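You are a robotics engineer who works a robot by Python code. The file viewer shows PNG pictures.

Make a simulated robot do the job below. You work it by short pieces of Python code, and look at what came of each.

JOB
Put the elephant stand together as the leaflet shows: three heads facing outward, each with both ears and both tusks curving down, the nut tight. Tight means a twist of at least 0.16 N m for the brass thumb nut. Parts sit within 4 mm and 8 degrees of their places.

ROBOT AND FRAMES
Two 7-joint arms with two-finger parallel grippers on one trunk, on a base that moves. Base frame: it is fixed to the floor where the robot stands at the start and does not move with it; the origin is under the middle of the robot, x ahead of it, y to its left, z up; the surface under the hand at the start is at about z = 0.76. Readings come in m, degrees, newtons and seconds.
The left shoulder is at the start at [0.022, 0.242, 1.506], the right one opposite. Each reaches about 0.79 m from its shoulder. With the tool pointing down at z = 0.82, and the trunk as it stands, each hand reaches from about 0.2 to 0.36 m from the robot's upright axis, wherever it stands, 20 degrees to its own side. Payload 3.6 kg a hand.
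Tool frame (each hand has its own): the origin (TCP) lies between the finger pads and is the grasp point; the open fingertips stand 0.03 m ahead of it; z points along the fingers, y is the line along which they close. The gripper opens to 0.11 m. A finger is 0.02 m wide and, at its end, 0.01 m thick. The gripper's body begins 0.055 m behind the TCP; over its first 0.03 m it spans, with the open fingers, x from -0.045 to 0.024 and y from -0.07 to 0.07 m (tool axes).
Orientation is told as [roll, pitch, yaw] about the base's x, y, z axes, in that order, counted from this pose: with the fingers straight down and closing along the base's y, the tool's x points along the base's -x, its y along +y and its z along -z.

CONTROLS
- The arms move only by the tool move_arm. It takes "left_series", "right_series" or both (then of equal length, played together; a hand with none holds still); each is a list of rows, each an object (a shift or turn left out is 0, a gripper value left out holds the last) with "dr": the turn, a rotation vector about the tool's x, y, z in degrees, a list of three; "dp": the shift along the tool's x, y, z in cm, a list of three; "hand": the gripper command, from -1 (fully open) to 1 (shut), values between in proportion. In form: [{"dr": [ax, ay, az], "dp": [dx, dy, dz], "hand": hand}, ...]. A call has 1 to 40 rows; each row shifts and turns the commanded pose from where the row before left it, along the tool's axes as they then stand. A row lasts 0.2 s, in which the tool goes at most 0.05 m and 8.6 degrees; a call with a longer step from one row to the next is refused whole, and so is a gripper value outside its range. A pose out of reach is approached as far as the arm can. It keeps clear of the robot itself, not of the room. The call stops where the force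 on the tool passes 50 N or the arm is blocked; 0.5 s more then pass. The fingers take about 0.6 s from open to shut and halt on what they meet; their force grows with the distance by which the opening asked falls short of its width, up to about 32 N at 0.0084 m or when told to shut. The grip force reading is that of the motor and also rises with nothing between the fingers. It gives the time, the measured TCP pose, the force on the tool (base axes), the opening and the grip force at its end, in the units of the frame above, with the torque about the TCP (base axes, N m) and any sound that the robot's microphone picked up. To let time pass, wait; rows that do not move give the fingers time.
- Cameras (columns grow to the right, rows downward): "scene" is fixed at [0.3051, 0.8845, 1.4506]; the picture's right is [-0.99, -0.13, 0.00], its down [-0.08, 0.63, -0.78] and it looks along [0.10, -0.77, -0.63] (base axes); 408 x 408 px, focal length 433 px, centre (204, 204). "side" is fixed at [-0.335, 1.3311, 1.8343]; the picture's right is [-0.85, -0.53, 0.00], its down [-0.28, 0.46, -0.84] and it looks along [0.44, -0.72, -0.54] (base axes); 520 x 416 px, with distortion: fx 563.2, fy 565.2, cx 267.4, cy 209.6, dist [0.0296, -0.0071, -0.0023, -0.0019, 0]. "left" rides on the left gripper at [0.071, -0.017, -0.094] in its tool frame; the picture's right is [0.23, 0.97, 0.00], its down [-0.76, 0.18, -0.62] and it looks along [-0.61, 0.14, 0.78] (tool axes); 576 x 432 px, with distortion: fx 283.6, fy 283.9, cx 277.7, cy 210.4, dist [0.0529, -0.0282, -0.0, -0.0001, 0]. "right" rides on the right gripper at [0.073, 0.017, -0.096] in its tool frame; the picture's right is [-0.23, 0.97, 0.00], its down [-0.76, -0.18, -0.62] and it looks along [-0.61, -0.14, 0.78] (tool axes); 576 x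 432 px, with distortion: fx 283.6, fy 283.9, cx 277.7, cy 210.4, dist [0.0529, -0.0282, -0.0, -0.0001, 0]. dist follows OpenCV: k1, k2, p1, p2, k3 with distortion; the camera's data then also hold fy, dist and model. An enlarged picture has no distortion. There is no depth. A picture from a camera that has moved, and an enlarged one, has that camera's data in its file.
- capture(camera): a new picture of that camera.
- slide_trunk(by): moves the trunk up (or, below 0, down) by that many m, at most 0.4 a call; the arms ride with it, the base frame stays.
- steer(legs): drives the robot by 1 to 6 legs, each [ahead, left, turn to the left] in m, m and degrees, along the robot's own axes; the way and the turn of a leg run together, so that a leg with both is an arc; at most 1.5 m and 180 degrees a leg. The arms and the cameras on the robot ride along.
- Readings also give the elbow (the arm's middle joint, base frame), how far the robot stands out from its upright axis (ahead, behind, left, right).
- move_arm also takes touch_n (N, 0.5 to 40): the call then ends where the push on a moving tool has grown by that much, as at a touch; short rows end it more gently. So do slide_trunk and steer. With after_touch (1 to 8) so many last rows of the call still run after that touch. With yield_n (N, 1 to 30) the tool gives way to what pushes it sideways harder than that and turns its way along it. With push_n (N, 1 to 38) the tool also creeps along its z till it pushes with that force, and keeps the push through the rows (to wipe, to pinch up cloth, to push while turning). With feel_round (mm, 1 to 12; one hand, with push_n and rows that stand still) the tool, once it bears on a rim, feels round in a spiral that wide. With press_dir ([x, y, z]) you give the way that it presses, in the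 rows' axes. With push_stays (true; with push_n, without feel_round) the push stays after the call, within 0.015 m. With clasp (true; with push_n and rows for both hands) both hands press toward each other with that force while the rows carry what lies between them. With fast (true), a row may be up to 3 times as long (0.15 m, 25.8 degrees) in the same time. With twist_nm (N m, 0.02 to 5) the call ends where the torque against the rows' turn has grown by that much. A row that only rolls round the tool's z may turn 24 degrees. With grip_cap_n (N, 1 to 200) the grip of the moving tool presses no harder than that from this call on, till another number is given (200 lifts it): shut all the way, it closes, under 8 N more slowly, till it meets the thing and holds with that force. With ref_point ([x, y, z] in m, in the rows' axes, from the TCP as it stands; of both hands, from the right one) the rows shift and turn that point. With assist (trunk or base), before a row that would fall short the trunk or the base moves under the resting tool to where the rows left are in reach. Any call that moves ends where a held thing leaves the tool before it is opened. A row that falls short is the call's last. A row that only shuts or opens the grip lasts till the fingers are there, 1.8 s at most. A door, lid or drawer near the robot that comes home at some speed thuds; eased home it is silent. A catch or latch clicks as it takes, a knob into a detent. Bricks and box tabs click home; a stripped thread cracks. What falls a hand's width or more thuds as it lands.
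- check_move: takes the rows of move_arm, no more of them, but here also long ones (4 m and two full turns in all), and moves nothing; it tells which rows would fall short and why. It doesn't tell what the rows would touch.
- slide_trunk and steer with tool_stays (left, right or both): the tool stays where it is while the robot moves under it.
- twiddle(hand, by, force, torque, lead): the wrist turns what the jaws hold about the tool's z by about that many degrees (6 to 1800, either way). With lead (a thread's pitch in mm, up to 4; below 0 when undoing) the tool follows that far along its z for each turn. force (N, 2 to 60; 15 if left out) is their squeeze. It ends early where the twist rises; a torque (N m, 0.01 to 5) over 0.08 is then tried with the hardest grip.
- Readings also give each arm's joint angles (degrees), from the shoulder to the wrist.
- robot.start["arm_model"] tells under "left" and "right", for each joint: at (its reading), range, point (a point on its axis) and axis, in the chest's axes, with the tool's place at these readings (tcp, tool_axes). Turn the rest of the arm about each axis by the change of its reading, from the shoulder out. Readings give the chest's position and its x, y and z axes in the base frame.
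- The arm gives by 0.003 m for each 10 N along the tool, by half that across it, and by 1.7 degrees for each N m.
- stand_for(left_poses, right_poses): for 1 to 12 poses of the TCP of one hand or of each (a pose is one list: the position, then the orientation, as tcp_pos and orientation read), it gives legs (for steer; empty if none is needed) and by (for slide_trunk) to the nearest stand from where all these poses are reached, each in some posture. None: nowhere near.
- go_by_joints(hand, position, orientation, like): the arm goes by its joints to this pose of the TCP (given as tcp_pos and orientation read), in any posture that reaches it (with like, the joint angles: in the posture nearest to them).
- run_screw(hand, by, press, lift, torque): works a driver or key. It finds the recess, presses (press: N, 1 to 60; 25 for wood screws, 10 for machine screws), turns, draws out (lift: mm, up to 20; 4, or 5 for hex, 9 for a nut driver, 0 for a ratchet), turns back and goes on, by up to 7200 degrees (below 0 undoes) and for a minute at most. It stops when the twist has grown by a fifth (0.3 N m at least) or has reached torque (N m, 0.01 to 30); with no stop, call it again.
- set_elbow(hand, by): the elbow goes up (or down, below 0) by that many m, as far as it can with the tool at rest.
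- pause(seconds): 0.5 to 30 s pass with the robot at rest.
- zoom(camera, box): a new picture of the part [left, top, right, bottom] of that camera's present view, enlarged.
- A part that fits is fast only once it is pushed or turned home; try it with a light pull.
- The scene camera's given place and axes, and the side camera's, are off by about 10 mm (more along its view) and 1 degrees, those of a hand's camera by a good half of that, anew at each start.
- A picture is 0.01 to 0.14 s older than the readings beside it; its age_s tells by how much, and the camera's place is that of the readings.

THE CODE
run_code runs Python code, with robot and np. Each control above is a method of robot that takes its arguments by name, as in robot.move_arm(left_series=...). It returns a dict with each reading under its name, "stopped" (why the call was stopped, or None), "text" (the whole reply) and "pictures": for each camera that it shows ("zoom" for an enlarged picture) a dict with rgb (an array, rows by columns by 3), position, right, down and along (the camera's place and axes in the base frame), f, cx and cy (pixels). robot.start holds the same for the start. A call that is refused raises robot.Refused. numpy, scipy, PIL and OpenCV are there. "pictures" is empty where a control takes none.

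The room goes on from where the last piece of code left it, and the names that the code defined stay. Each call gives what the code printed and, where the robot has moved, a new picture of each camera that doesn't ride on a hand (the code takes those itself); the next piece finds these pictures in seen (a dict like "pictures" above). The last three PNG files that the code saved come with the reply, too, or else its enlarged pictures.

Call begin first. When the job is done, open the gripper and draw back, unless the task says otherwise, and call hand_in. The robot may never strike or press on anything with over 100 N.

Request:
begin()

```text
The code runs in /workdir/runs/start0.
clock: 0.0
left_tcp_pos: [0.4132, 0.0163, 1.1153]
left_orientation: [0.0, 0.0, 0.0]
left_wrist_force: [-0.1, 0.8, 0.0]
left_wrist_torque: [0.01, 0.01, -0.01]
left_gripper_width: 0.1099
left_grasp_force: 0.1
left_joint angles: [25.7, -10.0, -31.2, 81.7, 58.5, -138.9, 87.1]
left_elbow: [0.1751, 0.1718, 1.24]
right_tcp_pos: [0.4249, -0.3039, 1.1139]
right_orientation: [0.1, 0.0, 0.0]
right_wrist_force: [-0.2, 0.3, -0.1]
right_wrist_torque: [-0.02, 0.02, 0.02]
right_gripper_width: 0.11
right_grasp_force: 0.0
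right_joint angles: [22.6, -9.4, 21.7, 93.4, 106.2, 143.2, 100.2]
right_elbow: [0.163, -0.2014, 1.2278]
trunk travel left (down, up): [-0.619, 0.144]
robot x, y, heading: [0.0001, 0.0019, 0.1]
stands out: [0.476, 0.271, 0.303, 0.375]
chest position: [0.0035, 0.0004, 1.5057]
chest axes: [[1.0, 0.0, -0.0055], [0.0, 1.0, 0.0001], [0.0055, -0.0001, 1.0]]
at 0 s; pictures: scene, side
```

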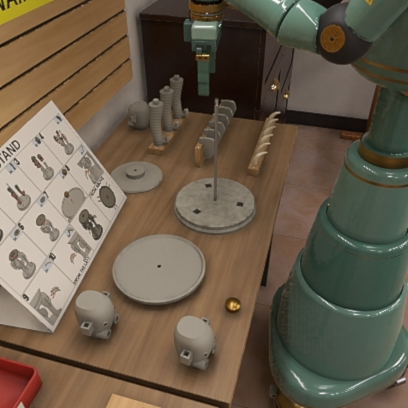

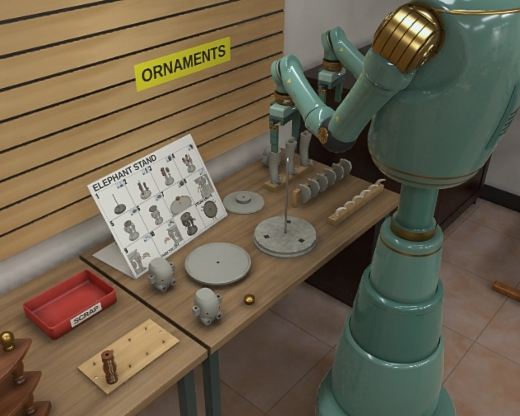

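```python
import numpy as np, json
from PIL import Image
print(robot.start.keys())
print(robot.start['arm_model'])
z=robot.zoom(camera='side',box=[80,130,240,290])
print(z.keys(), z['pictures'].keys())
p=z['pictures']['zoom']
print({k:(v.shape if k=='rgb' else v) for k,v in p.items()})
Image.fromarray(p['rgb']).save('a.png')
r=robot.capture(camera='left'); Image.fromarray(r['pictures']['left']['rgb']).save('b.png')
r=robot.capture(camera='right'); Image.fromarray(r['pictures']['right']['rgb']).save('c.png')
```

```text
dict_keys(['stopped', 'text', 'clock', 'left_tcp_pos', 'left_orientation', 'left_wrist_force', 'left_wrist_torque', 'left_gripper_width', 'left_grasp_force', 'left_joint angles', 'left_elbow', 'right_tcp_pos', 'right_orientation', 'right_wrist_force', 'right_wrist_torque', 'right_gripper_width', 'right_grasp_force', 'right_joint angles', 'right_elbow', 'trunk travel left (down, up)', 'robot x, y, heading', 'stands out', 'chest position', 'chest axes', 'pictures', 'arm_model'])
{'left': {'at': [25.71, -9.97, -31.22, 81.71, 58.54, -138.93, 87.13], 'range': [[-66.0, 170.0], [-23.0, 147.0], [-147.0, 147.0], [2.0, 144.0], [-164.0, 164.0], [-164.0, 164.0], [-172.0, 172.0]], 'point': [[0.0195, 0.1738, 0.0002], [0.0195, 0.2418, 0.0002], [0.0595, 0.2256, -0.0828], [0.1742, 0.1729, -0.2634], [0.2558, 0.1212, -0.2615], [0.4097, 0.0174, -0.1989], [0.41, 0.0174, -0.2539]], 'axis': [[0.0, -1.0, 0.0001], [0.9008, 0.0, 0.4341], [-0.4276, 0.1732, 0.8872], [-0.5312, -0.8423, -0.0916], [-0.7855, 0.5301, -0.3195], [-0.8675, -0.0433, 0.4955], [-0.0054, 0.0002, 1.0]], 'slides': [False, False, False, False, False, False, False], 'tcp': [0.4107, 0.0174, -0.3889], 'tool_axes': [[-1.0, 0.0, -0.0054], [0.0, 1.0, -0.0002], [0.0054, -0.0002, -1.0]]}, 'right': {'at': [22.59, -9.41, 21.66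, 93.38, 106.23, 143.18, 100.17], 'range': [[-66.0, 170.0], [-23.0, 147.0], [-147.0, 147.0], [2.0, 144.0], [-164.0, 164.0], [-164.0, 164.0], [-172.0, 172.0]], 'point': [[0.0195, -0.1735, 0.0003], [0.0195, -0.2416, 0.0003], [0.055, -0.2263, -0.085], [0.1635, -0.2012, -0.2751], [0.2551, -0.2314, -0.2684], [0.4229, -0.3045, -0.1989], [0.4233, -0.3045, -0.2539]], 'axis': [[0.0, -1.0, 0.0001], [-0.9231, 0.0, -0.3845], [0.3793, 0.1635, -0.9107], [-0.2823, -0.9169, -0.2822], [0.8572, -0.3731, 0.3548], [0.8551, 0.1531, -0.4953], [0.0056, 0.0002, -1.0]], 'slides': [False, False, False, False, False, False, False], 'tcp': [0.424, -0.3045, -0.3889], 'tool_axes': [[-1.0, 0.0, -0.0056], [0.0, 1.0, 0.0002], [0.0056, 0.0002, -1.0]]}}
dict_keys(['stopped', 'text', '2.62 times; it has an f, cx and cy of its own', 'pictures']) dict_keys(['zoom'])
{'position': array([-0.335 ,  1.3311,  1.8343]), 'right': array([-0.8508, -0.5256,  0.    ]), 'down': array([-0.2839,  0.4596, -0.8415]), 'along': array([ 0.4423, -0.7159, -0.5403]), 'f': 1475.2, 'cx': 539.9, 'cy': 207.3, 'age_s': 0.122, 'rgb': (417, 520, 3)}
at 0 s; pictures: a.png, b.png, c.png
```

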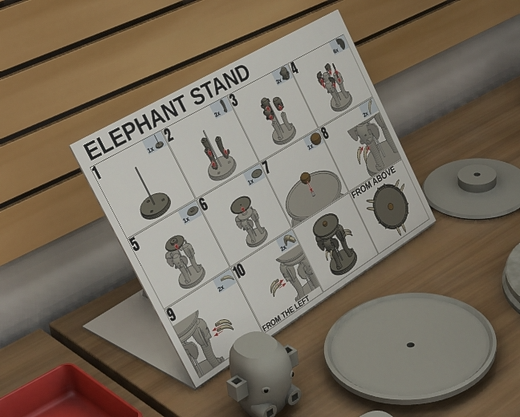

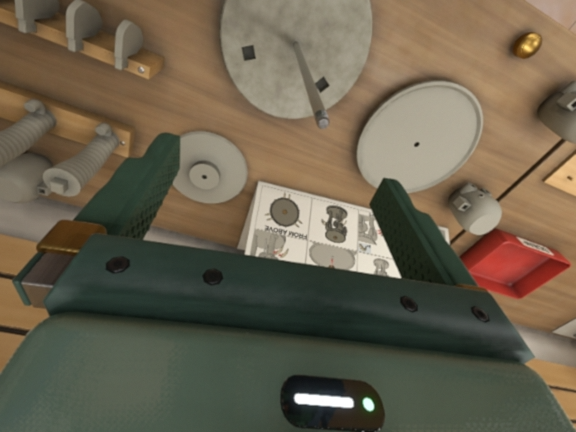

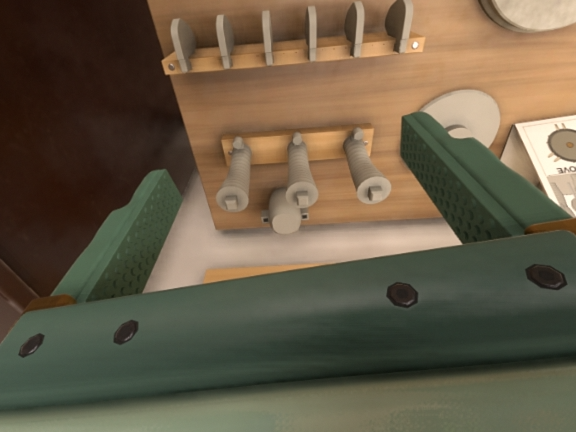

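```python
def zoom(cam,box,name=None):
    z=robot.zoom(camera=cam,box=[int(b) for b in box]); p=z['pictures']['zoom']
    if name: Image.fromarray(p['rgb']).save(name)
    return p
ims=[]
for box in [[85,150,160,225],[135,130,210,205],[95,205,170,280],[150,180,230,260]]:
    p=zoom('side',box); print(p['rgb'].shape); ims.append(p['rgb'])
def tile(ims,name,cols=2,scale=1):
    h=max(i.shape[0] for i in ims); w=max(i.shape[1] for i in ims)
    rows=(len(ims)+cols-1)//cols
    out=np.zeros((h*rows,w*cols,3),np.uint8)
    for k,i in enumerate(ims):
        out[(k//cols)*h:(k//cols)*h+i.shape[0],(k%cols)*w:(k%cols)*w+i.shape[1]]=i
    im=Image.fromarray(out)
    if scale!=1: im=im.resize((int(im.width*scale),int(im.height*scale)),Image.LANCZOS)
    im.save(name)
tile(ims,'a.png',scale=1.3)
```

```text
(417, 520, 3)
(417, 520, 3)
(417, 520, 3)
(417, 520, 3)
at 0 s; pictures: a.png
```

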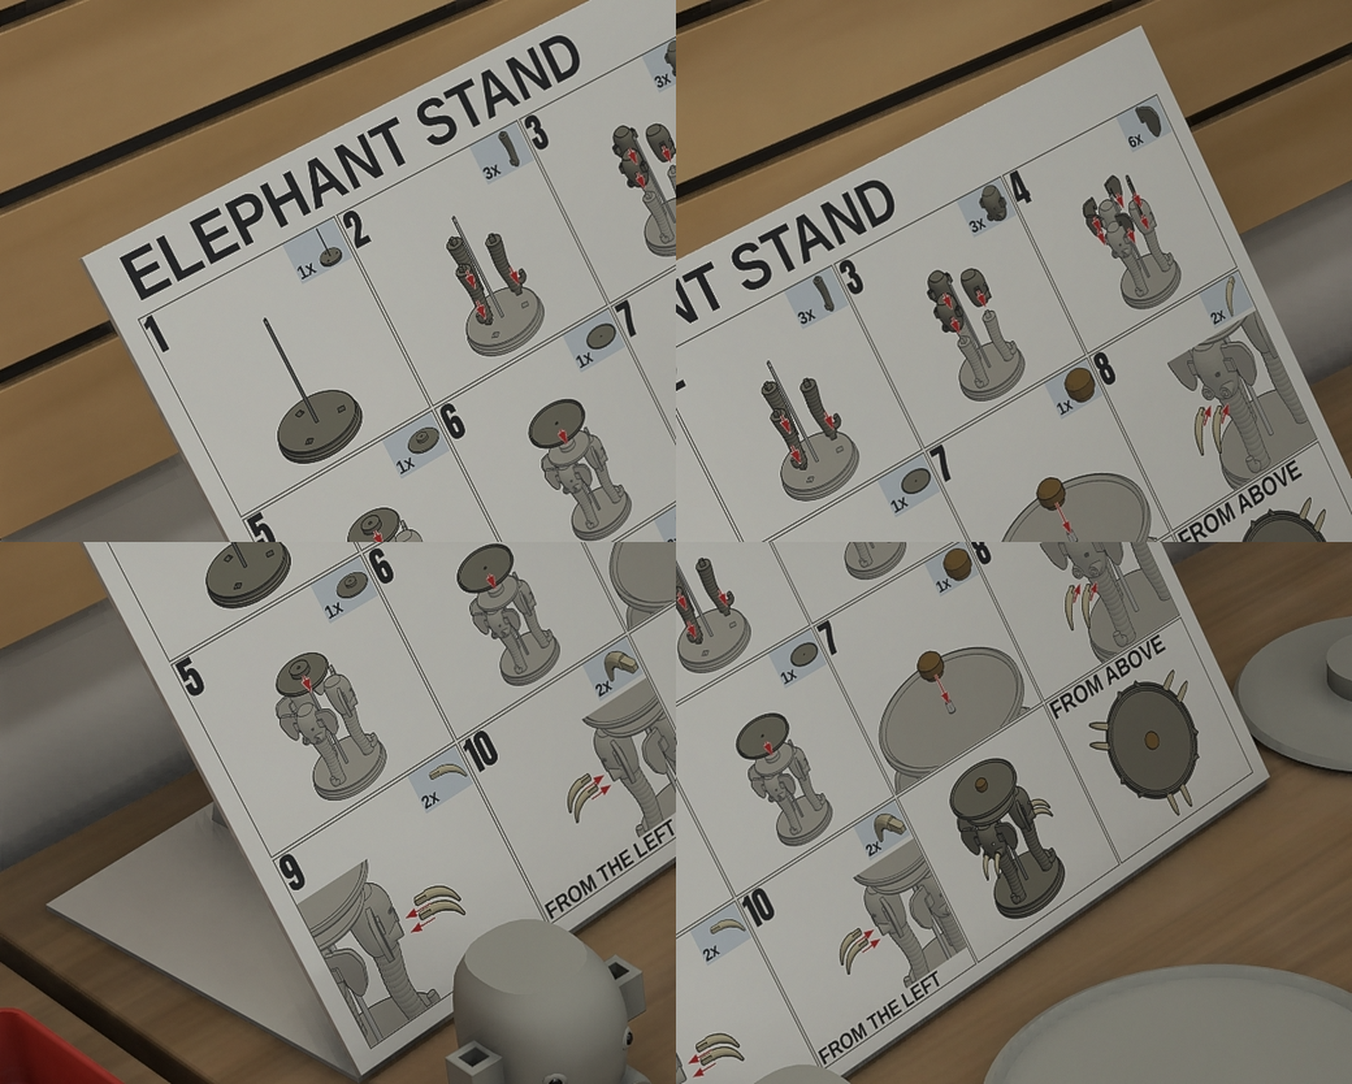

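```python
ims=[]
for box in [[120,60,210,150],[185,85,295,195],[165,160,265,260],[60,270,130,340],[160,300,250,390],[100,140,180,220]]:
    p=zoom('scene',box); ims.append(p['rgb'])
tile(ims,'a.png',cols=3,scale=1.2)
ims=[]
for box in [[250,125,330,195],[290,150,390,230],[135,245,235,335],[245,190,330,270]]:
    p=zoom('side',box); ims.append(p['rgb'])
tile(ims,'b.png',cols=2,scale=1.3)
```

```text
at 0 s; pictures: a.png, b.png
```

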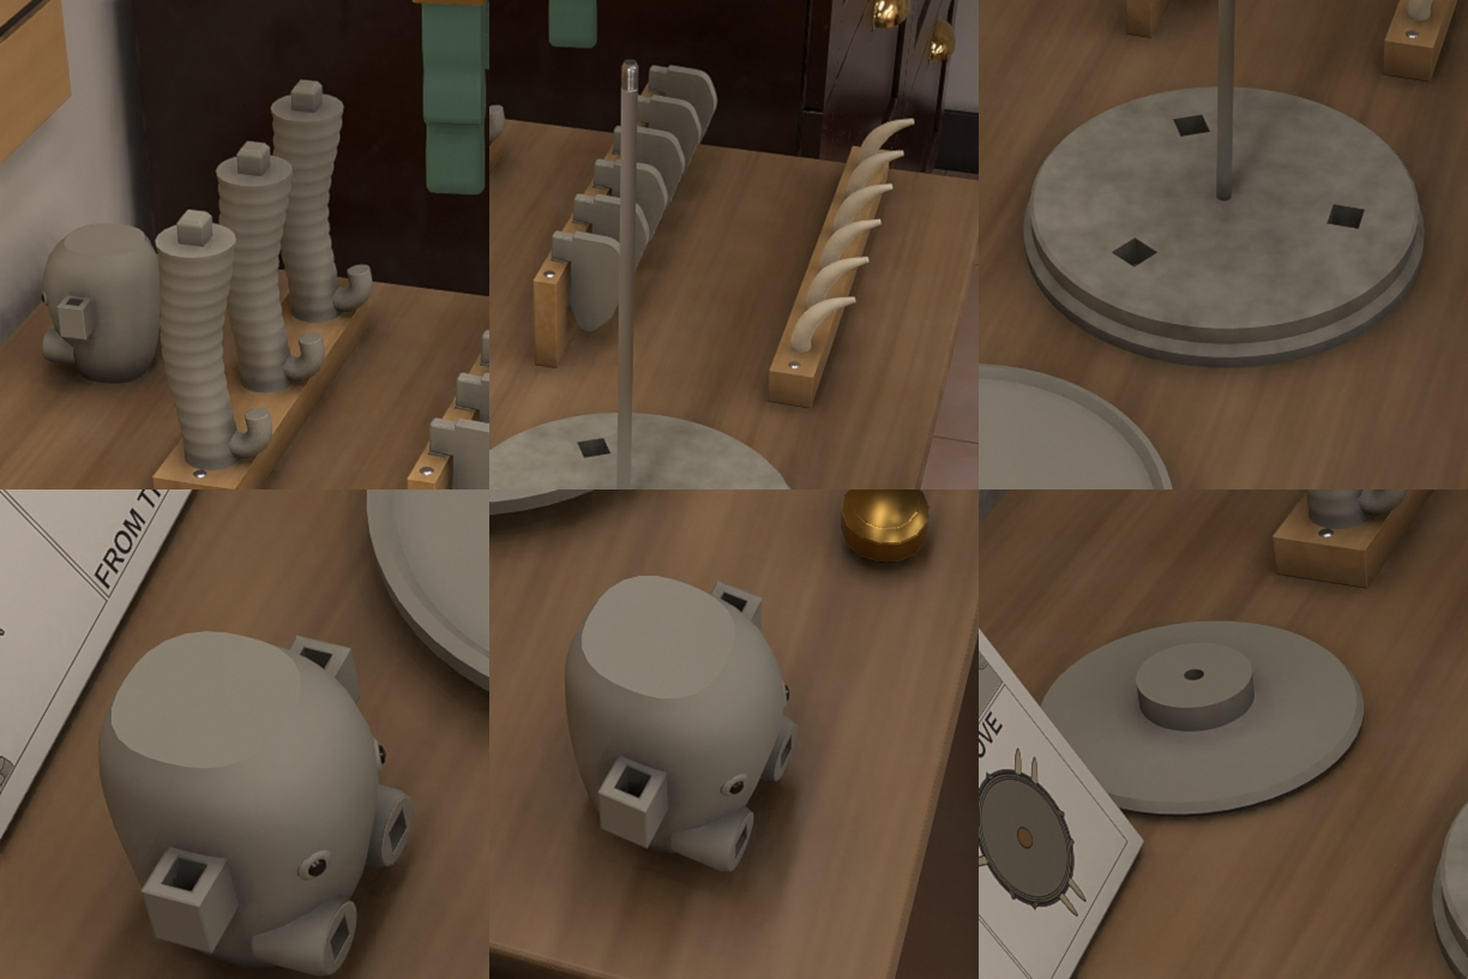

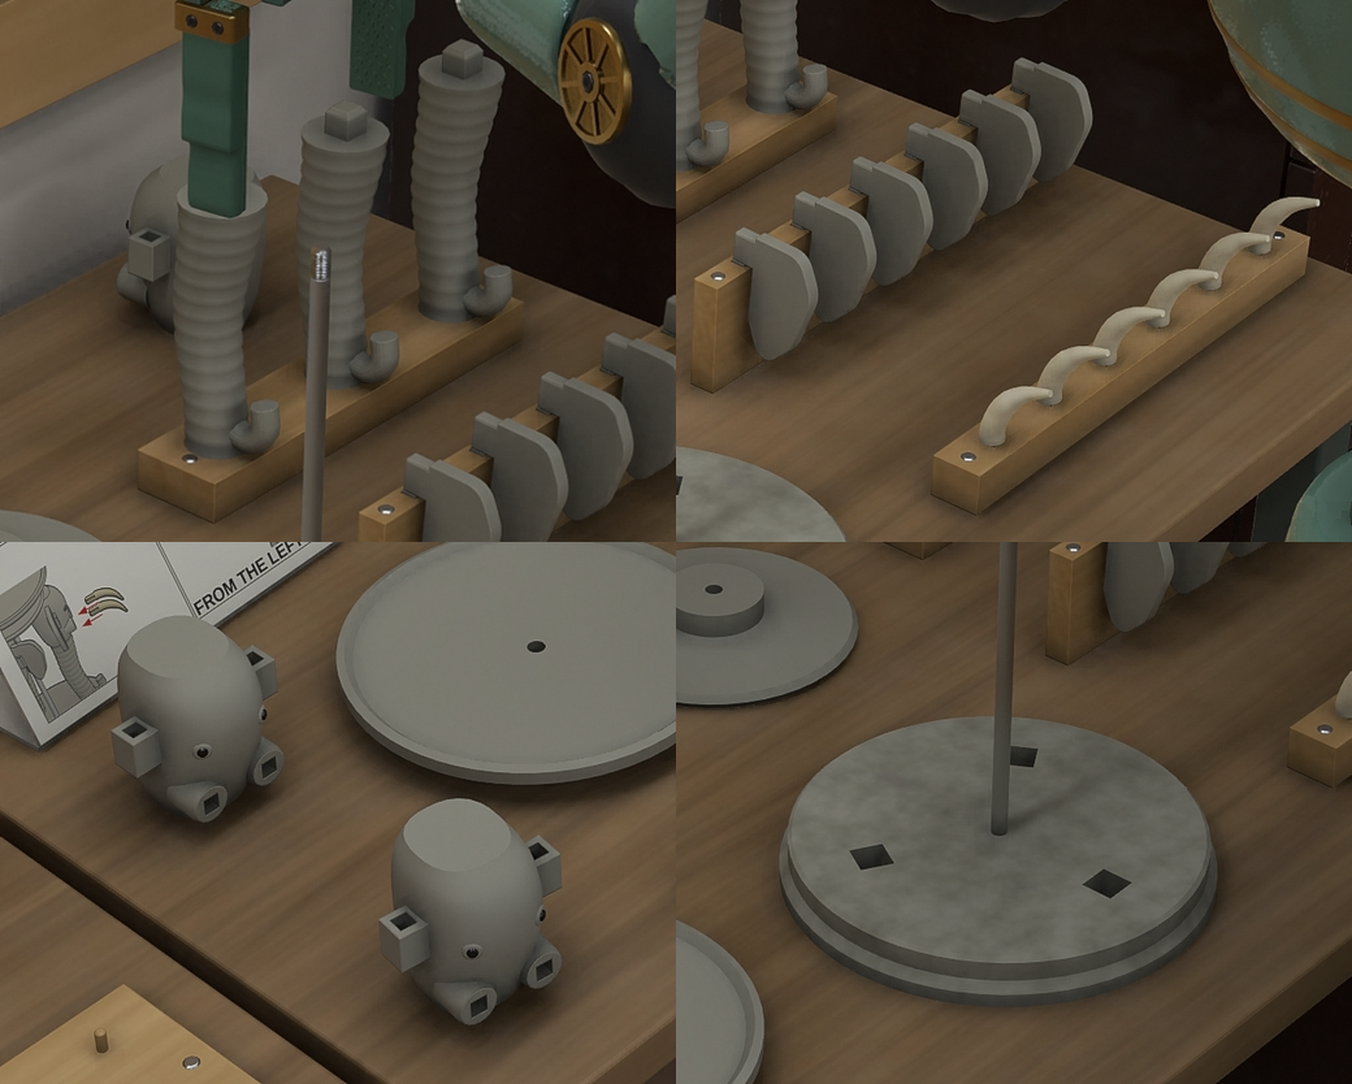

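```python
import cv2, pickle, time
from scipy.spatial.transform import Rotation as Rot, Slerp
R0=np.diag([-1.,1,-1])
def ori2R(o): return Rot.from_euler('xyz',o,degrees=True).as_matrix()@R0
def R2ori(R): return Rot.from_matrix(R@R0.T).as_euler('xyz',degrees=True)
def Rz(a): return Rot.from_euler('z',a,degrees=True).as_matrix()
def Ry(a): return Rot.from_euler('y',a,degrees=True).as_matrix()
def Rx(a): return Rot.from_euler('x',a,degrees=True).as_matrix()
def ray(p,u,v):
    if 'dist' in p and p['dist'] is not None:
        K=np.array([[p['f'],0,p['cx']],[0,p.get('fy',p['f']),p['cy']],[0,0,1]])
        x,y=cv2.undistortPoints(np.array([[[u,v]]],float),K,np.array(p['dist'],float))[0,0]
    else: x=(u-p['cx'])/p['f']; y=(v-p['cy'])/p['f']
    d=np.array(p['right'])*x+np.array(p['down'])*y+np.array(p['along'])
    return np.array(p['position']),d/np.linalg.norm(d)
def onz(p,u,v,z):
    o,d=ray(p,u,v); return o+d*(z-o[2])/d[2]
sc=robot.start['pictures']['scene']; sd=robot.start['pictures']['side']
print({k:v for k,v in sd.items() if k!='rgb'})
r=robot.capture(camera='left'); print({k:v for k,v in r['pictures']['left'].items() if k!='rgb'}); print(r.keys())
for n,(u,v,z) in dict(base=(216,200,.78),tray=(159,266,.77),disc=(136,171,.78),nut=(233,304,.775),h1=(91,299,.83),h2=(192,326,.83),h3=(139,104,.83),t1=(157,145,.775),t3=(178,117,.775),tusk1=(255,165,.775),ear1=(199,140,.82),leafBL=(52,332,.76),leafBR=(127,197,.76)).items():
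    print(n,onz(sc,u,v,z).round(3))
def tri(obs):
    A=np.zeros((3,3));b=np.zeros(3)
    for p,u,v in obs:
        o,d=ray(p,u,v); M=np.eye(3)-np.outer(d,d); A+=M;b+=M@o
    X=np.linalg.solve(A,b)
    res=[np.linalg.norm(np.cross(X-ray(p,u,v)[0],ray(p,u,v)[1])) for p,u,v in obs]
    return X,np.array(res)
print('rod top',tri([(sc,216.5,99),(sd,290,155)]))
print('rod bot',tri([(sc,215.5,200),(sd,287,233)]))
print('leafTL',tri([(sc,51,100),(sd,191,133)]))
```

```text
{'position': array([-0.335 ,  1.3311,  1.8343]), 'right': array([-0.8508, -0.5256,  0.    ]), 'down': array([-0.2839,  0.4596, -0.8415]), 'along': array([ 0.4423, -0.7159, -0.5403]), 'f': 563.2, 'cx': 267.4, 'cy': 209.6, 'fy': 565.2, 'dist': array([ 0.0296, -0.0071, -0.0023, -0.0019,  0.    ]), 'model': 'radial', 'age_s': 0.122}
{'position': array([3.4080e-01, 1.1000e-03, 1.2083e+00]), 'right': array([-0.2277,  0.9737, -0.    ]), 'down': array([0.7614, 0.1781, 0.6233]), 'along': array([ 0.6069,  0.1419, -0.782 ]), 'f': 283.6, 'cx': 277.7, 'cy': 210.4, 'fy': 283.9, 'dist': array([ 0.0529, -0.0282, -0.    , -0.0001,  0.    ]), 'model': 'radial', 'age_s': 0.045}
dict_keys(['stopped', 'text', 'taken', 'pictures'])
base [0.381 0.049 0.78 ]
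tray [0.479 0.274 0.77 ]
disc [ 0.609 -0.048  0.78 ]
nut [0.316 0.357 0.775]
h1 [0.568 0.421 0.83 ]
h2 [0.38  0.455 0.83 ]
h3 [ 0.668 -0.341  0.83 ]
t1 [ 0.583 -0.195  0.775]
t3 [ 0.551 -0.374  0.775]
tusk1 [ 0.291 -0.125  0.775]
ear1 [ 0.453 -0.164  0.82 ]
leafBL [0.644 0.452 0.76 ]
leafBR [0.612 0.041 0.76 ]
rod top (array([0.38887001, 0.03305651, 1.05639182]), array([0.01350543, 0.01350543]))
rod bot (array([0.38117364, 0.05925802, 0.79975128]), array([0.0091172, 0.0091172]))
leafTL (array([0.76639164, 0.02404846, 1.02865599]), array([0.01540625, 0.01540625]))
at 0 s; pictures: none, as the robot has not moved
```

```python
S={'last':robot.start}
def upd(r):
    if 'left_tcp_pos' in r: S['last']=r
    return r
def pose(h):
    r=S['last']; return np.array(r[h+'_tcp_pos'],float),ori2R(r[h+'_orientation'])
def mkrows(p0,Ra,p1,Rb,step=0.04,ang=8.0,hand=None,n=None):
    rv=Rot.from_matrix(Ra.T@Rb).as_rotvec()
    if n is None: n=max(1,int(np.ceil(np.linalg.norm(p1-p0)/step-1e-9)),int(np.ceil(np.degrees(np.linalg.norm(rv))/ang-1e-9)))
    rows=[]
    for i in range(n):
        Ri=Ra@Rot.from_rotvec(rv*i/n).as_matrix()
        row={'dp':(Ri.T@(p1-p0)/n*100).tolist(),'dr':np.degrees(rv/n).tolist()}
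        if hand is not None: row['hand']=hand
        rows.append(row)
    return rows
def brief(r,h=None):
    for k in ([h] if h else ['left','right']):
        print(k,'p',np.round(r[k+'_tcp_pos'],4),'o',r[k+'_orientation'],'F',r[k+'_wrist_force'],'T',r[k+'_wrist_torque'],'w',r[k+'_gripper_width'],'g',r[k+'_grasp_force'],'stop',r['stopped'])
def chk(h,p1,R1=None):
    p0,Ra=pose(h)
    if R1 is None: R1=Ra
    r=robot.check_move(**{h+'_series':mkrows(p0,Ra,np.array(p1,float),R1,step=0.1,ang=20)})
    return r['text']
print(chk('left',[0.52,0.25,1.08],ori2R([0,-10,0])))
print(chk('left',[0.50,0.25,1.10],ori2R([0,-10,0])))
print(robot.start['text'])
```

```text
every row is in reach
every row is in reach
clock: 0.0
left_tcp_pos: [0.4132, 0.0163, 1.1153]
left_orientation: [0.0, 0.0, 0.0]
left_wrist_force: [-0.1, 0.8, 0.0]
left_wrist_torque: [0.01, 0.01, -0.01]
left_gripper_width: 0.1099
left_grasp_force: 0.1
left_joint angles: [25.7, -10.0, -31.2, 81.7, 58.5, -138.9, 87.1]
left_elbow: [0.1751, 0.1718, 1.24]
right_tcp_pos: [0.4249, -0.3039, 1.1139]
right_orientation: [0.1, 0.0, 0.0]
right_wrist_force: [-0.2, 0.3, -0.1]
right_wrist_torque: [-0.02, 0.02, 0.02]
right_gripper_width: 0.11
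right_grasp_force: 0.0
right_joint angles: [22.6, -9.4, 21.7, 93.4, 106.2, 143.2, 100.2]
right_elbow: [0.163, -0.2014, 1.2278]
trunk travel left (down, up): [-0.619, 0.144]
robot x, y, heading: [0.0001, 0.0019, 0.1]
stands out: [0.476, 0.271, 0.303, 0.375]
chest position: [0.0035, 0.0004, 1.5057]
chest axes: [[1.0, 0.0, -0.0055], [0.0, 1.0, 0.0001], [0.0055, -0.0001, 1.0]]
at 0 s; pictures: scene, side
```

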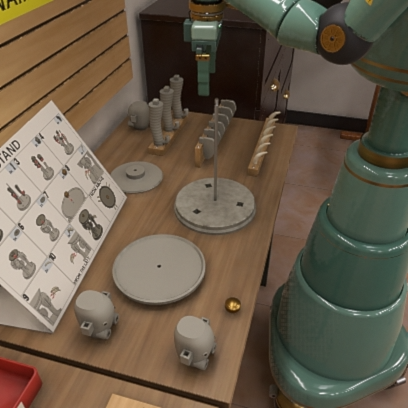

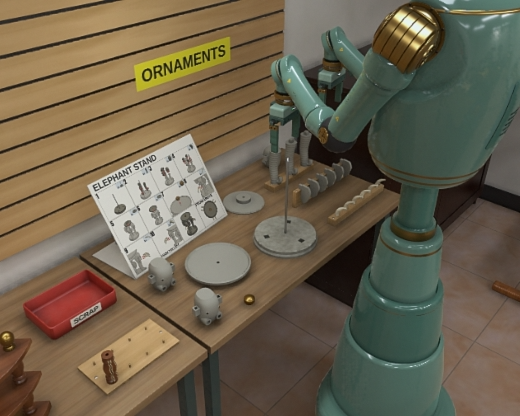

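```python
def run(h,rows,**kw):
    r=None
    for i in range(0,len(rows),40):
        r=upd(robot.move_arm(**{h+'_series':rows[i:i+40]},**kw))
        if r['stopped']: break
    return r
def go(h,p1=None,R1=None,step=0.04,ang=8.0,hand=None,quiet=False,**kw):
    p0,Ra=pose(h)
    p1=p0 if p1 is None else np.array(p1,float)
    if R1 is None: R1=Ra
    R1=np.array(R1,float)
    if R1.shape==(3,): R1=ori2R(R1)
    r=run(h,mkrows(p0,Ra,p1,R1,step,ang,hand),**kw)
    p,R=pose(h)
    e=np.linalg.norm(p-p1); ea=np.degrees(Rot.from_matrix(R.T@R1).magnitude())
    if not quiet or r['stopped'] or e>0.003 or ea>1.5:
        brief(r,h); print('   err mm',((p-p1)*1000).round(1),'deg %.2f'%ea)
    return r
def cap(h,name=None):
    p=robot.capture(camera=h)['pictures'][h]
    if h in('left','right'):
        p['tcp'],p['R']=pose(h); p['hand']=h
    if name: Image.fromarray(p['rgb']).save(name)
    return p
go('left',[0.42,0.12,1.16])
r=go('left',[0.52,0.25,1.05],[0,-35,0])
print(r['text'])
p=cap('left','a.png')
```

```text
left p [0.4177 0.1203 1.1563] o [0.1, -0.1, -0.1] F [0.2, 0.5, 0.1] T [0.05, -0.02, 0.0] w 0.1099 g 0.2 stop None
   err mm [-2.3  0.3 -3.7] deg 0.17
left p [0.518  0.2499 1.0522] o [0.1, -34.6, 0.1] F [-0.5, -0.6, 0.0] T [0.0, -0.02, -0.03] w 0.1099 g 0.0 stop None
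   err mm [-2.  -0.1  2.2] deg 0.44
clock: 2.7
left_tcp_pos: [0.518, 0.2499, 1.0522]
left_orientation: [0.1, -34.6, 0.1]
left_wrist_force: [-0.5, -0.6, 0.0]
left_wrist_torque: [0.0, -0.02, -0.03]
left_gripper_width: 0.1099
left_grasp_force: 0.0
left_joint angles: [20.3, 24.9, -32.2, 82.8, 32.9, -67.5, 48.9]
left_elbow: [0.1448, 0.3613, 1.2445]
right_tcp_pos: [0.4243, -0.3056, 1.1141]
right_orientation: [0.1, 0.0, 0.0]
right_wrist_force: [-0.2, 0.4, 0.4]
right_wrist_torque: [0.01, 0.0, 0.01]
right_gripper_width: 0.11
right_grasp_force: 0.0
right_joint angles: [22.5, -9.4, 21.7, 93.4, 106.4, 143.0, 100.3]
right_elbow: [0.1649, -0.1994, 1.2308]
left joints allow a turn about the tool's z of: [300.0, -120.0]
trunk travel left (down, up): [-0.619, 0.144]
robot x, y, heading: [0.0001, 0.0019, 0.1]
stands out: [0.544, 0.271, 0.435, 0.374]
chest position: [0.0026, -0.0009, 1.506]
chest axes: [[1.0, 0.0, -0.0056], [0.0, 1.0, 0.0], [0.0056, 0.0, 1.0]]
at 3 s; pictures: scene, side, a.png
```

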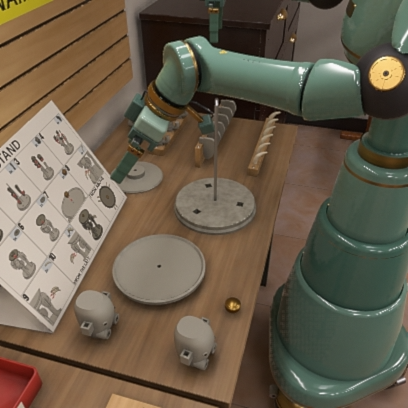

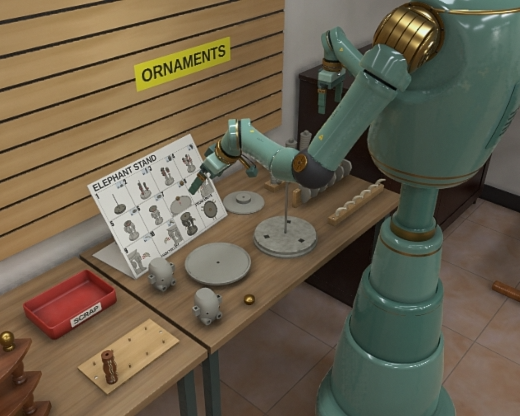

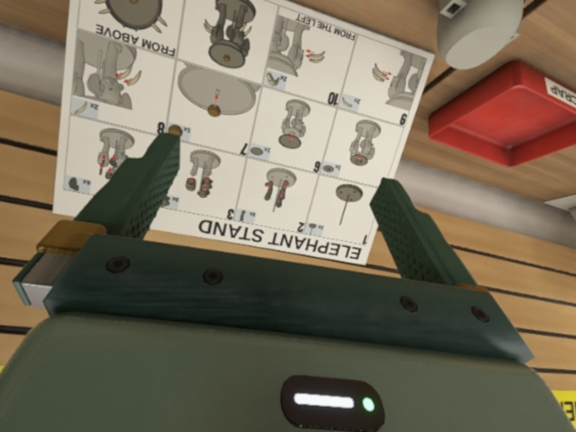

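```python
def zh(h,box,name=None):
    p=zoom(h,box,name)
    if h in('left','right'):
        p['tcp'],p['R']=pose(h); p['hand']=h
    return p
ims=[]
for c in [(280,190),(203,175),(115,155),(365,140),(295,120),(215,90)]:
    p=zh('left',[c[0]-48,c[1]-40,c[0]+48,c[1]+40]); ims.append(p['rgb'][::-1,::-1])
tile(ims,'a.png',cols=3)
ims=[]
for c in [(105,75),(390,80),(300,50),(228,40)]:
    p=zh('left',[c[0]-48,c[1]-40,c[0]+48,c[1]+40]); ims.append(p['rgb'][::-1,::-1])
tile(ims,'b.png',cols=2,scale=1.2)
r=upd(robot.pause(seconds=1)); brief(r)
```

```text
left p [0.5179 0.2504 1.0525] o [0.0, -34.7, 0.1] F [-0.3, 0.0, 0.1] T [0.02, -0.03, 0.01] w 0.1099 g 0.1 stop None
right p [ 0.4242 -0.3055  1.1141] o [0.1, 0.0, 0.0] F [-0.7, 0.2, -0.5] T [0.02, 0.0, 0.01] w 0.11 g 0.0 stop None
at 4 s; pictures: scene, side, a.png, b.png
```

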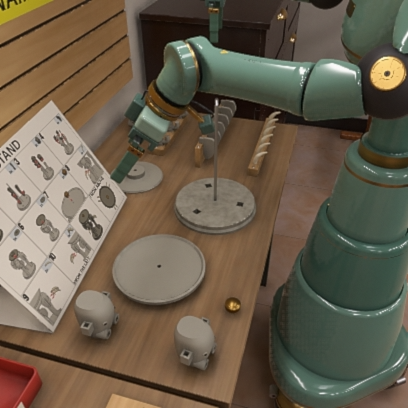

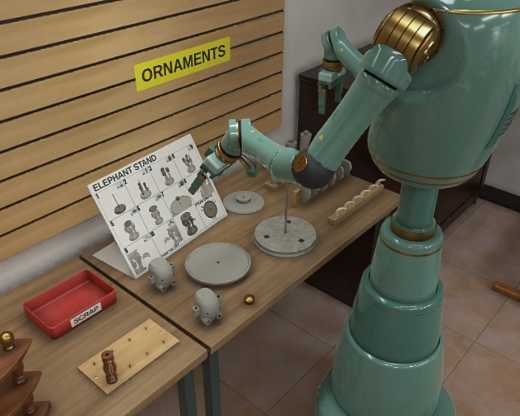

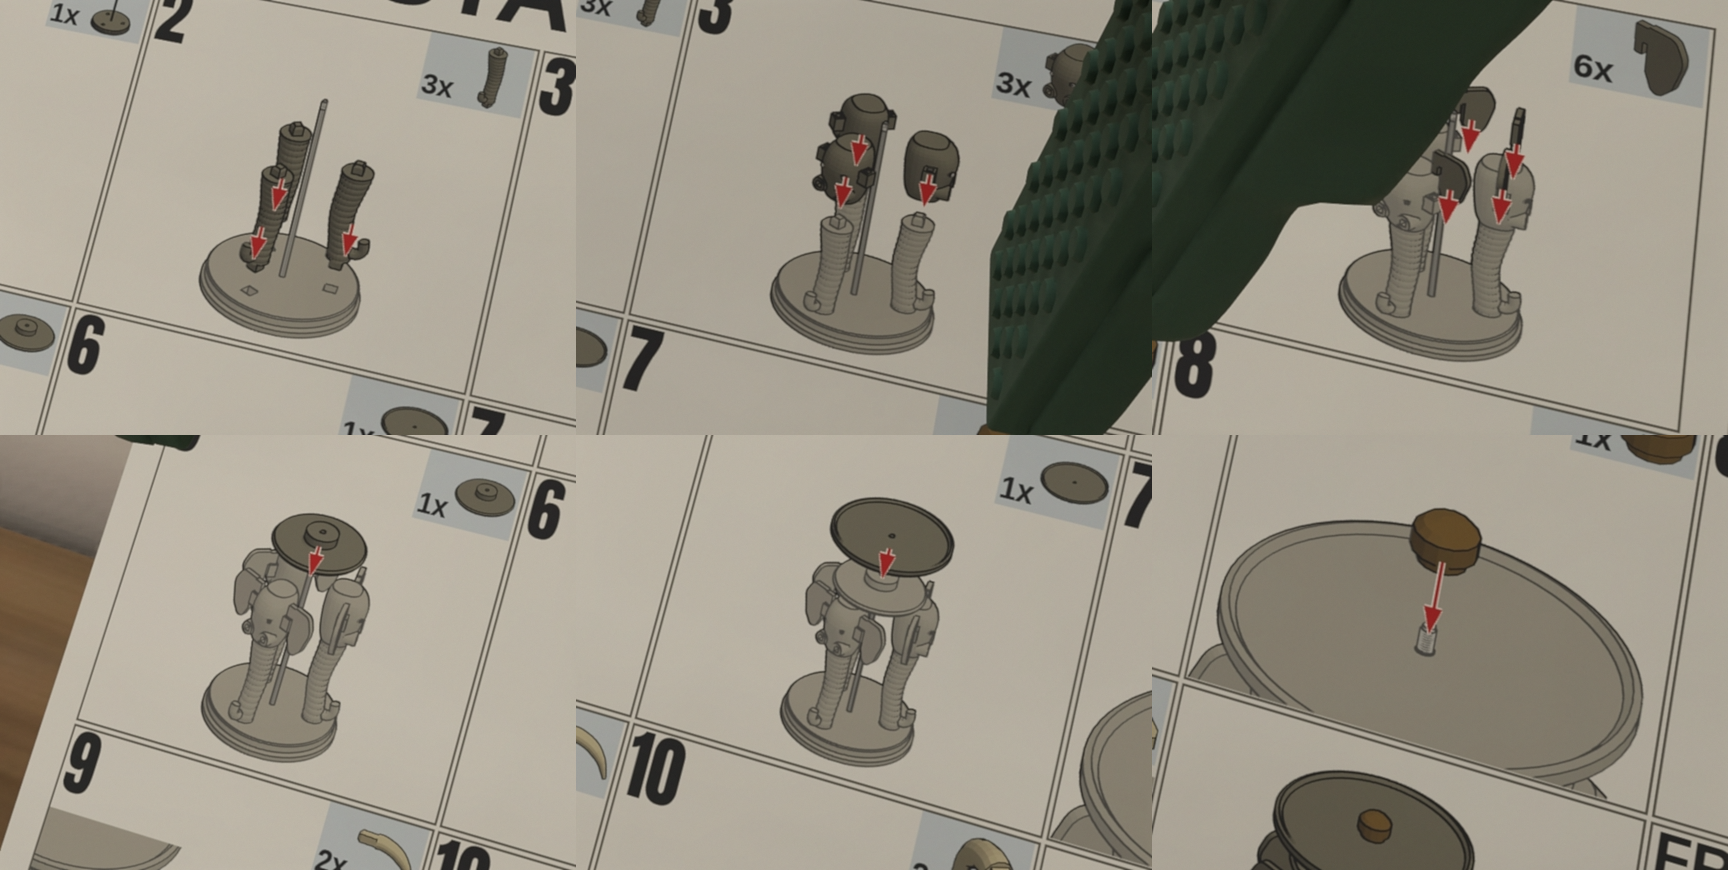

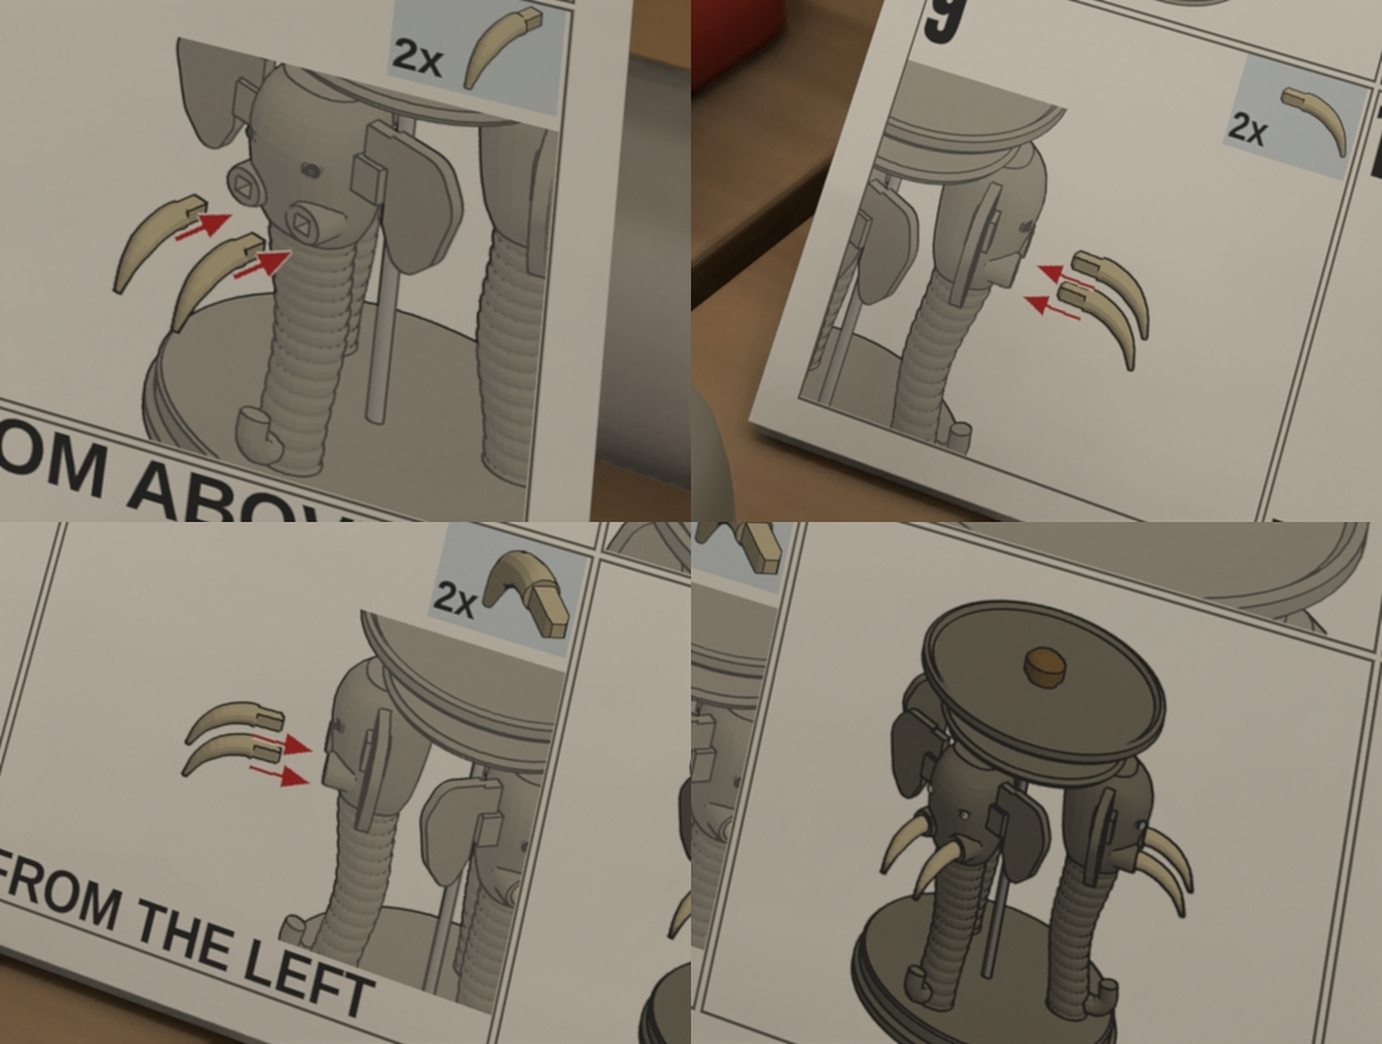

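```python
r=run('left',[{}]); brief(r,'left')
r=go('left',[0.52,0.25,1.05],[0,-35,0])
r=go('left',[0.52,0.25,1.05],[0,-35,0])
r=go('left',[0.52,0.25,1.06],[0,-35,0])
r=go('left',[0.52,0.20,1.06],[0,-35,0])
r=go('left',[0.52,0.20,1.06],[0,-35,0])
print(r['left_tcp_pos'], type(r['left_tcp_pos']), r['left_orientation'])
print(r['pictures'].keys())
```

```text
left p [0.5179 0.2503 1.0525] o [0.0, -34.7, 0.1] F [1.0, 0.5, -0.2] T [-0.01, 0.01, -0.02] w 0.1099 g 0.2 stop None
left p [0.5209 0.2494 1.0502] o [0.1, -35.2, 0.1] F [-0.6, 0.1, 0.1] T [0.0, 0.0, 0.02] w 0.1099 g 0.1 stop None
   err mm [ 0.9 -0.6  0.2] deg 0.27
left p [0.5211 0.251  1.0501] o [0.1, -35.2, 0.0] F [0.1, 0.9, 0.4] T [0.02, 0.01, -0.04] w 0.1099 g 0.0 stop None
   err mm [1.1 1.  0.1] deg 0.22
left p [0.5191 0.2493 1.0594] o [-0.1, -34.8, -0.4] F [0.2, -0.8, 0.9] T [-0.03, 0.01, 0.04] w 0.1099 g 0.1 stop None
   err mm [-0.9 -0.7 -0.6] deg 0.51
left p [0.5221 0.2019 1.0605] o [-0.4, -35.1, 0.4] F [-0.3, 0.1, -0.7] T [0.02, -0.03, 0.02] w 0.1099 g 0.1 stop None
   err mm [2.1 1.9 0.5] deg 0.38
left p [0.5182 0.1999 1.0583] o [0.3, -35.1, 0.0] F [-0.4, -0.2, -0.7] T [0.01, 0.02, 0.01] w 0.1099 g 0.1 stop None
   err mm [-1.8 -0.1 -1.7] deg 0.32
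[0.5182, 0.1999, 1.0583] <class 'list'> [0.3, -35.1, 0.0]
dict_keys([])
at 7 s; pictures: scene, side
```

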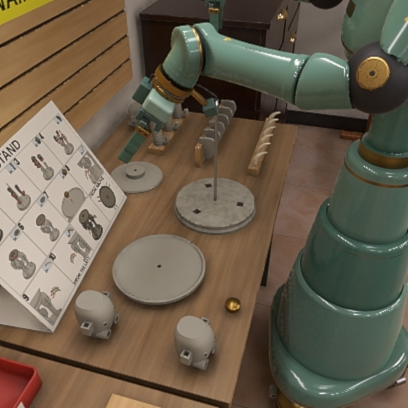

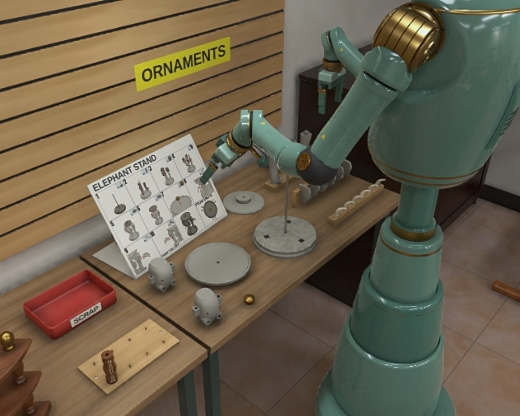

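```python
def gray(p): return cv2.cvtColor(p['rgb'],cv2.COLOR_RGB2GRAY).astype(np.float32)
box=[230,90,326,162]
ref=zh('left',box); print(ref['f'])
for dp in [[0,3,0],[0,-3,0],[-2,0,0],[0,0,-3],[0,0.1,0],[0,-0.1,0]]:
    run('left',[{'dp':dp}]); 
    if abs(dp[1])==0.1:
        p=zh('left',box); sh,_=cv2.phaseCorrelate(gray(ref),gray(p)); print('  half',np.round(sh,2),((p['tcp']-ref['tcp'])*1000).round(1))
    run('left',[{'dp':[-a for a in dp]}])
    p=zh('left',box); sh,_=cv2.phaseCorrelate(gray(ref),gray(p))
    r=upd(robot.pause(seconds=0.5)); p2=zh('left',box); sh2,_=cv2.phaseCorrelate(gray(ref),gray(p2))
    print(dp,np.round(sh,2),np.round(sh2,2),((p['tcp']-ref['tcp'])*1000).round(1),((p2['tcp']-ref['tcp'])*1000).round(1),R2ori(p['R']).round(1))
Image.fromarray(p['rgb']).save('a.png')
```

```text
1707.2
[0, 3, 0] [10.49  3.45] [9.53 4.48] [ 0.2 -3.   0.8] [ 0.6 -2.7  0.3] [  0.2 -35.    0.1]
[0, -3, 0] [6.02 7.6 ] [4.73 5.8 ] [ 0.7 -2.  -1.2] [ 0.8 -1.7 -1.1] [  0.2 -35.   -0. ]
[-2, 0, 0] [1.07 1.71] [0.63 0.9 ] [1.4 0.4 0. ] [1.6 0.5 0.1] [  0.2 -35.   -0. ]
[0, 0, -3] [5.18 0.07] [ 4.76 -0.71] [ 0.2 -0.5  1.3] [ 0.2 -0.4  1.2] [  0.1 -35.1   0.2]
  half [-0.53  0.35] [ 0.9 -1.1  1.5]
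[0, 0.1, 0] [ 4.72 -3.13] [ 5.29 -2.45] [ 1.2 -0.8  1.8] [ 1.5 -0.8  1.6] [  0.2 -35.1   0.1]
  half [10.59 -3.13] [ 0.8 -2.7  2.6]
[0, -0.1, 0] [ 5.78 -0.53] [ 5.53 -1.41] [ 1.6 -0.5  1.1] [ 1.7 -0.4  1.1] [  0.2 -35.1   0.1]
at 18 s; pictures: scene, side, a.png
```

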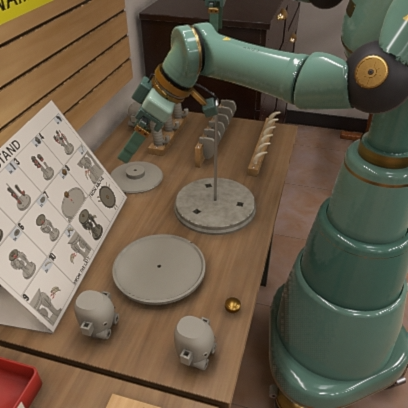

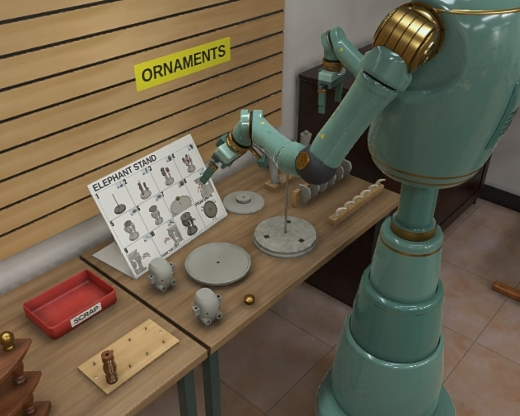

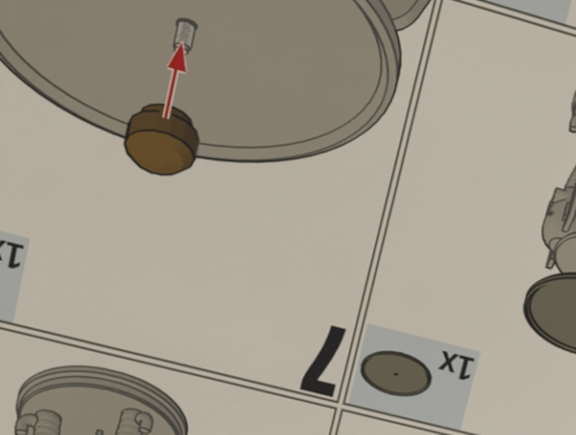

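```python
C={h:pose(h) for h in('left','right')}
def meas(h): return pose(h)
def apply_rows(p,R,rows):
    p=p.copy();R=R.copy()
    for w in rows:
        p=p+R@np.array(w.get('dp',[0,0,0]))/100; R=R@Rot.from_rotvec(np.radians(w.get('dr',[0,0,0]))).as_matrix()
    return p,R
def blend(h,p,R,k):
    pm,Rm=meas(h)
    C[h]=(p+k*(pm-p),R@Rot.from_rotvec(k*Rot.from_matrix(R.T@Rm).as_rotvec()).as_matrix())
def sync(h=None):
    for k in ([h] if h else ['left','right']): C[k]=meas(k)
def run(h,rows,k=0.3,**kw):
    r=None
    for i in range(0,len(rows),40):
        r=upd(robot.move_arm(**{h+'_series':rows[i:i+40]},**kw))
        p,R=apply_rows(*C[h],rows[i:i+40]); pm,Rm=meas(h)
        bad=np.linalg.norm(pm-p)>0.005 or np.degrees(Rot.from_matrix(R.T@Rm).magnitude())>1.5
        if r['stopped'] or bad or any(a in kw for a in('push_n','yield_n','ref_point')): sync(h)
        else: blend(h,p,R,k)
        if r['stopped']: break
    return r
def go(h,p1=None,R1=None,step=0.04,ang=8.0,hand=None,quiet=True,k=0.3,**kw):
    p0,Ra=C[h]
    p1=p0 if p1 is None else np.array(p1,float)
    if R1 is None: R1=Ra
    R1=np.array(R1,float)
    if R1.shape==(3,): R1=ori2R(R1)
    r=run(h,mkrows(p0,Ra,p1,R1,step,ang,hand),k=k,**kw)
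    p,R=meas(h)
    e=np.linalg.norm(p-p1); ea=np.degrees(Rot.from_matrix(R.T@R1).magnitude())
    if not quiet or r['stopped'] or e>0.004 or ea>1.5:
        brief(r,h); print('   err mm',((p-p1)*1000).round(1),'deg %.2f'%ea)
    return r
def chk(h,p1,R1=None,frm=None):
    p0,Ra=C[h]; rows=[]
    pts=(frm or [])+[(p1,R1)]
    for q,Q in pts:
        if Q is None: Q=Ra
        Q=np.array(Q,float); Q=ori2R(Q) if Q.shape==(3,) else Q
        q=np.array(q,float)
        rows+=mkrows(p0,Ra,q,Q,step=0.06,ang=15); p0,Ra=q,Q
    return robot.check_move(**{h+'_series':rows})['text']
def big(h,k=3,box=(0,0,576,288)):
    # stitched, undistorted, k times enlarged view
    W,H=(576,432) if h in('left','right') else ((408,408) if h=='scene' else (520,416))
    w,hh=W/k,H/k
    xs=np.linspace(box[0],box[2]-w,max(1,int(np.ceil((box[2]-box[0]-w)/(w*0.9)))+1))
    ys=np.linspace(box[1],box[3]-hh,max(1,int(np.ceil((box[3]-box[1]-hh)/(hh*0.9)))+1))
    ps=[zoom(h,[x,y,x+w,y+hh]) for y in ys for x in xs]
    f=float(np.mean([p['f'] for p in ps]))
    x0=min(-p['cx']/p['f'] for p in ps); y0=min(-p['cy']/p['f'] for p in ps)
    x1=max((p['rgb'].shape[1]-1-p['cx'])/p['f'] for p in ps); y1=max((p['rgb'].shape[0]-1-p['cy'])/p['f'] for p in ps)
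    cx,cy=-x0*f,-y0*f; Wb,Hb=int((x1-x0)*f),int((y1-y0)*f)
    acc=np.zeros((Hb,Wb,3),np.float32); wt=np.zeros((Hb,Wb),np.float32)
    for p in ps:
        s=f/p['f']; M=np.array([[s,0,cx-s*p['cx']],[0,s,cy-s*p['cy']]])
        m=np.zeros(p['rgb'].shape[:2],np.uint8); m[2:-2,2:-2]=1; m=cv2.distanceTransform(m,cv2.DIST_L2,3)
        m=cv2.warpAffine(m,M,(Wb,Hb)); acc+=cv2.warpAffine(p['rgb'].astype(np.float32),M,(Wb,Hb),flags=cv2.INTER_CUBIC)*m[...,None]; wt+=m
    out=dict(ps[0]); out.update(rgb=np.clip(acc/np.maximum(wt,1e-6)[...,None],0,255).astype(np.uint8),f=f,cx=cx,cy=cy,cam=h)
    if h in('left','right'): out['tcp'],out['R']=meas(h); out['hand']=h; out['cmd']=C[h]
    return out
t=time.time(); b=big('left',2.5); print(time.time()-t,b['rgb'].shape,b['f'],b['cx'],b['cy'])
Image.fromarray(b['rgb']).save('a.png')
q=zoom('left',[0,0,192,144]); q2=zoom('left',[300,100,492,244]); print({k:v for k,v in q.items() if k!='rgb'},{k:v for k,v in q2.items() if k!='rgb'})
```

```text
7.5469560623168945 (723, 1433, 3) 716.65 689.368888427464 528.4703490817328
{'position': array([0.4073, 0.1816, 1.0962]), 'right': array([-0.1877,  0.9737, -0.1291]), 'down': array([0.2654, 0.1769, 0.9478]), 'along': array([ 0.9457,  0.1436, -0.2917]), 'f': 864.4, 'cx': 831.6, 'cy': 630.9, 'age_s': 0.052} {'position': array([0.4073, 0.1816, 1.0962]), 'right': array([-0.1877,  0.9737, -0.1291]), 'down': array([0.2654, 0.1769, 0.9478]), 'along': array([ 0.9457,  0.1436, -0.2917]), 'f': 863.2, 'cx': -65.3, 'cy': 333.1, 'age_s': 0.052}
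at 18 s; pictures: a.png
```

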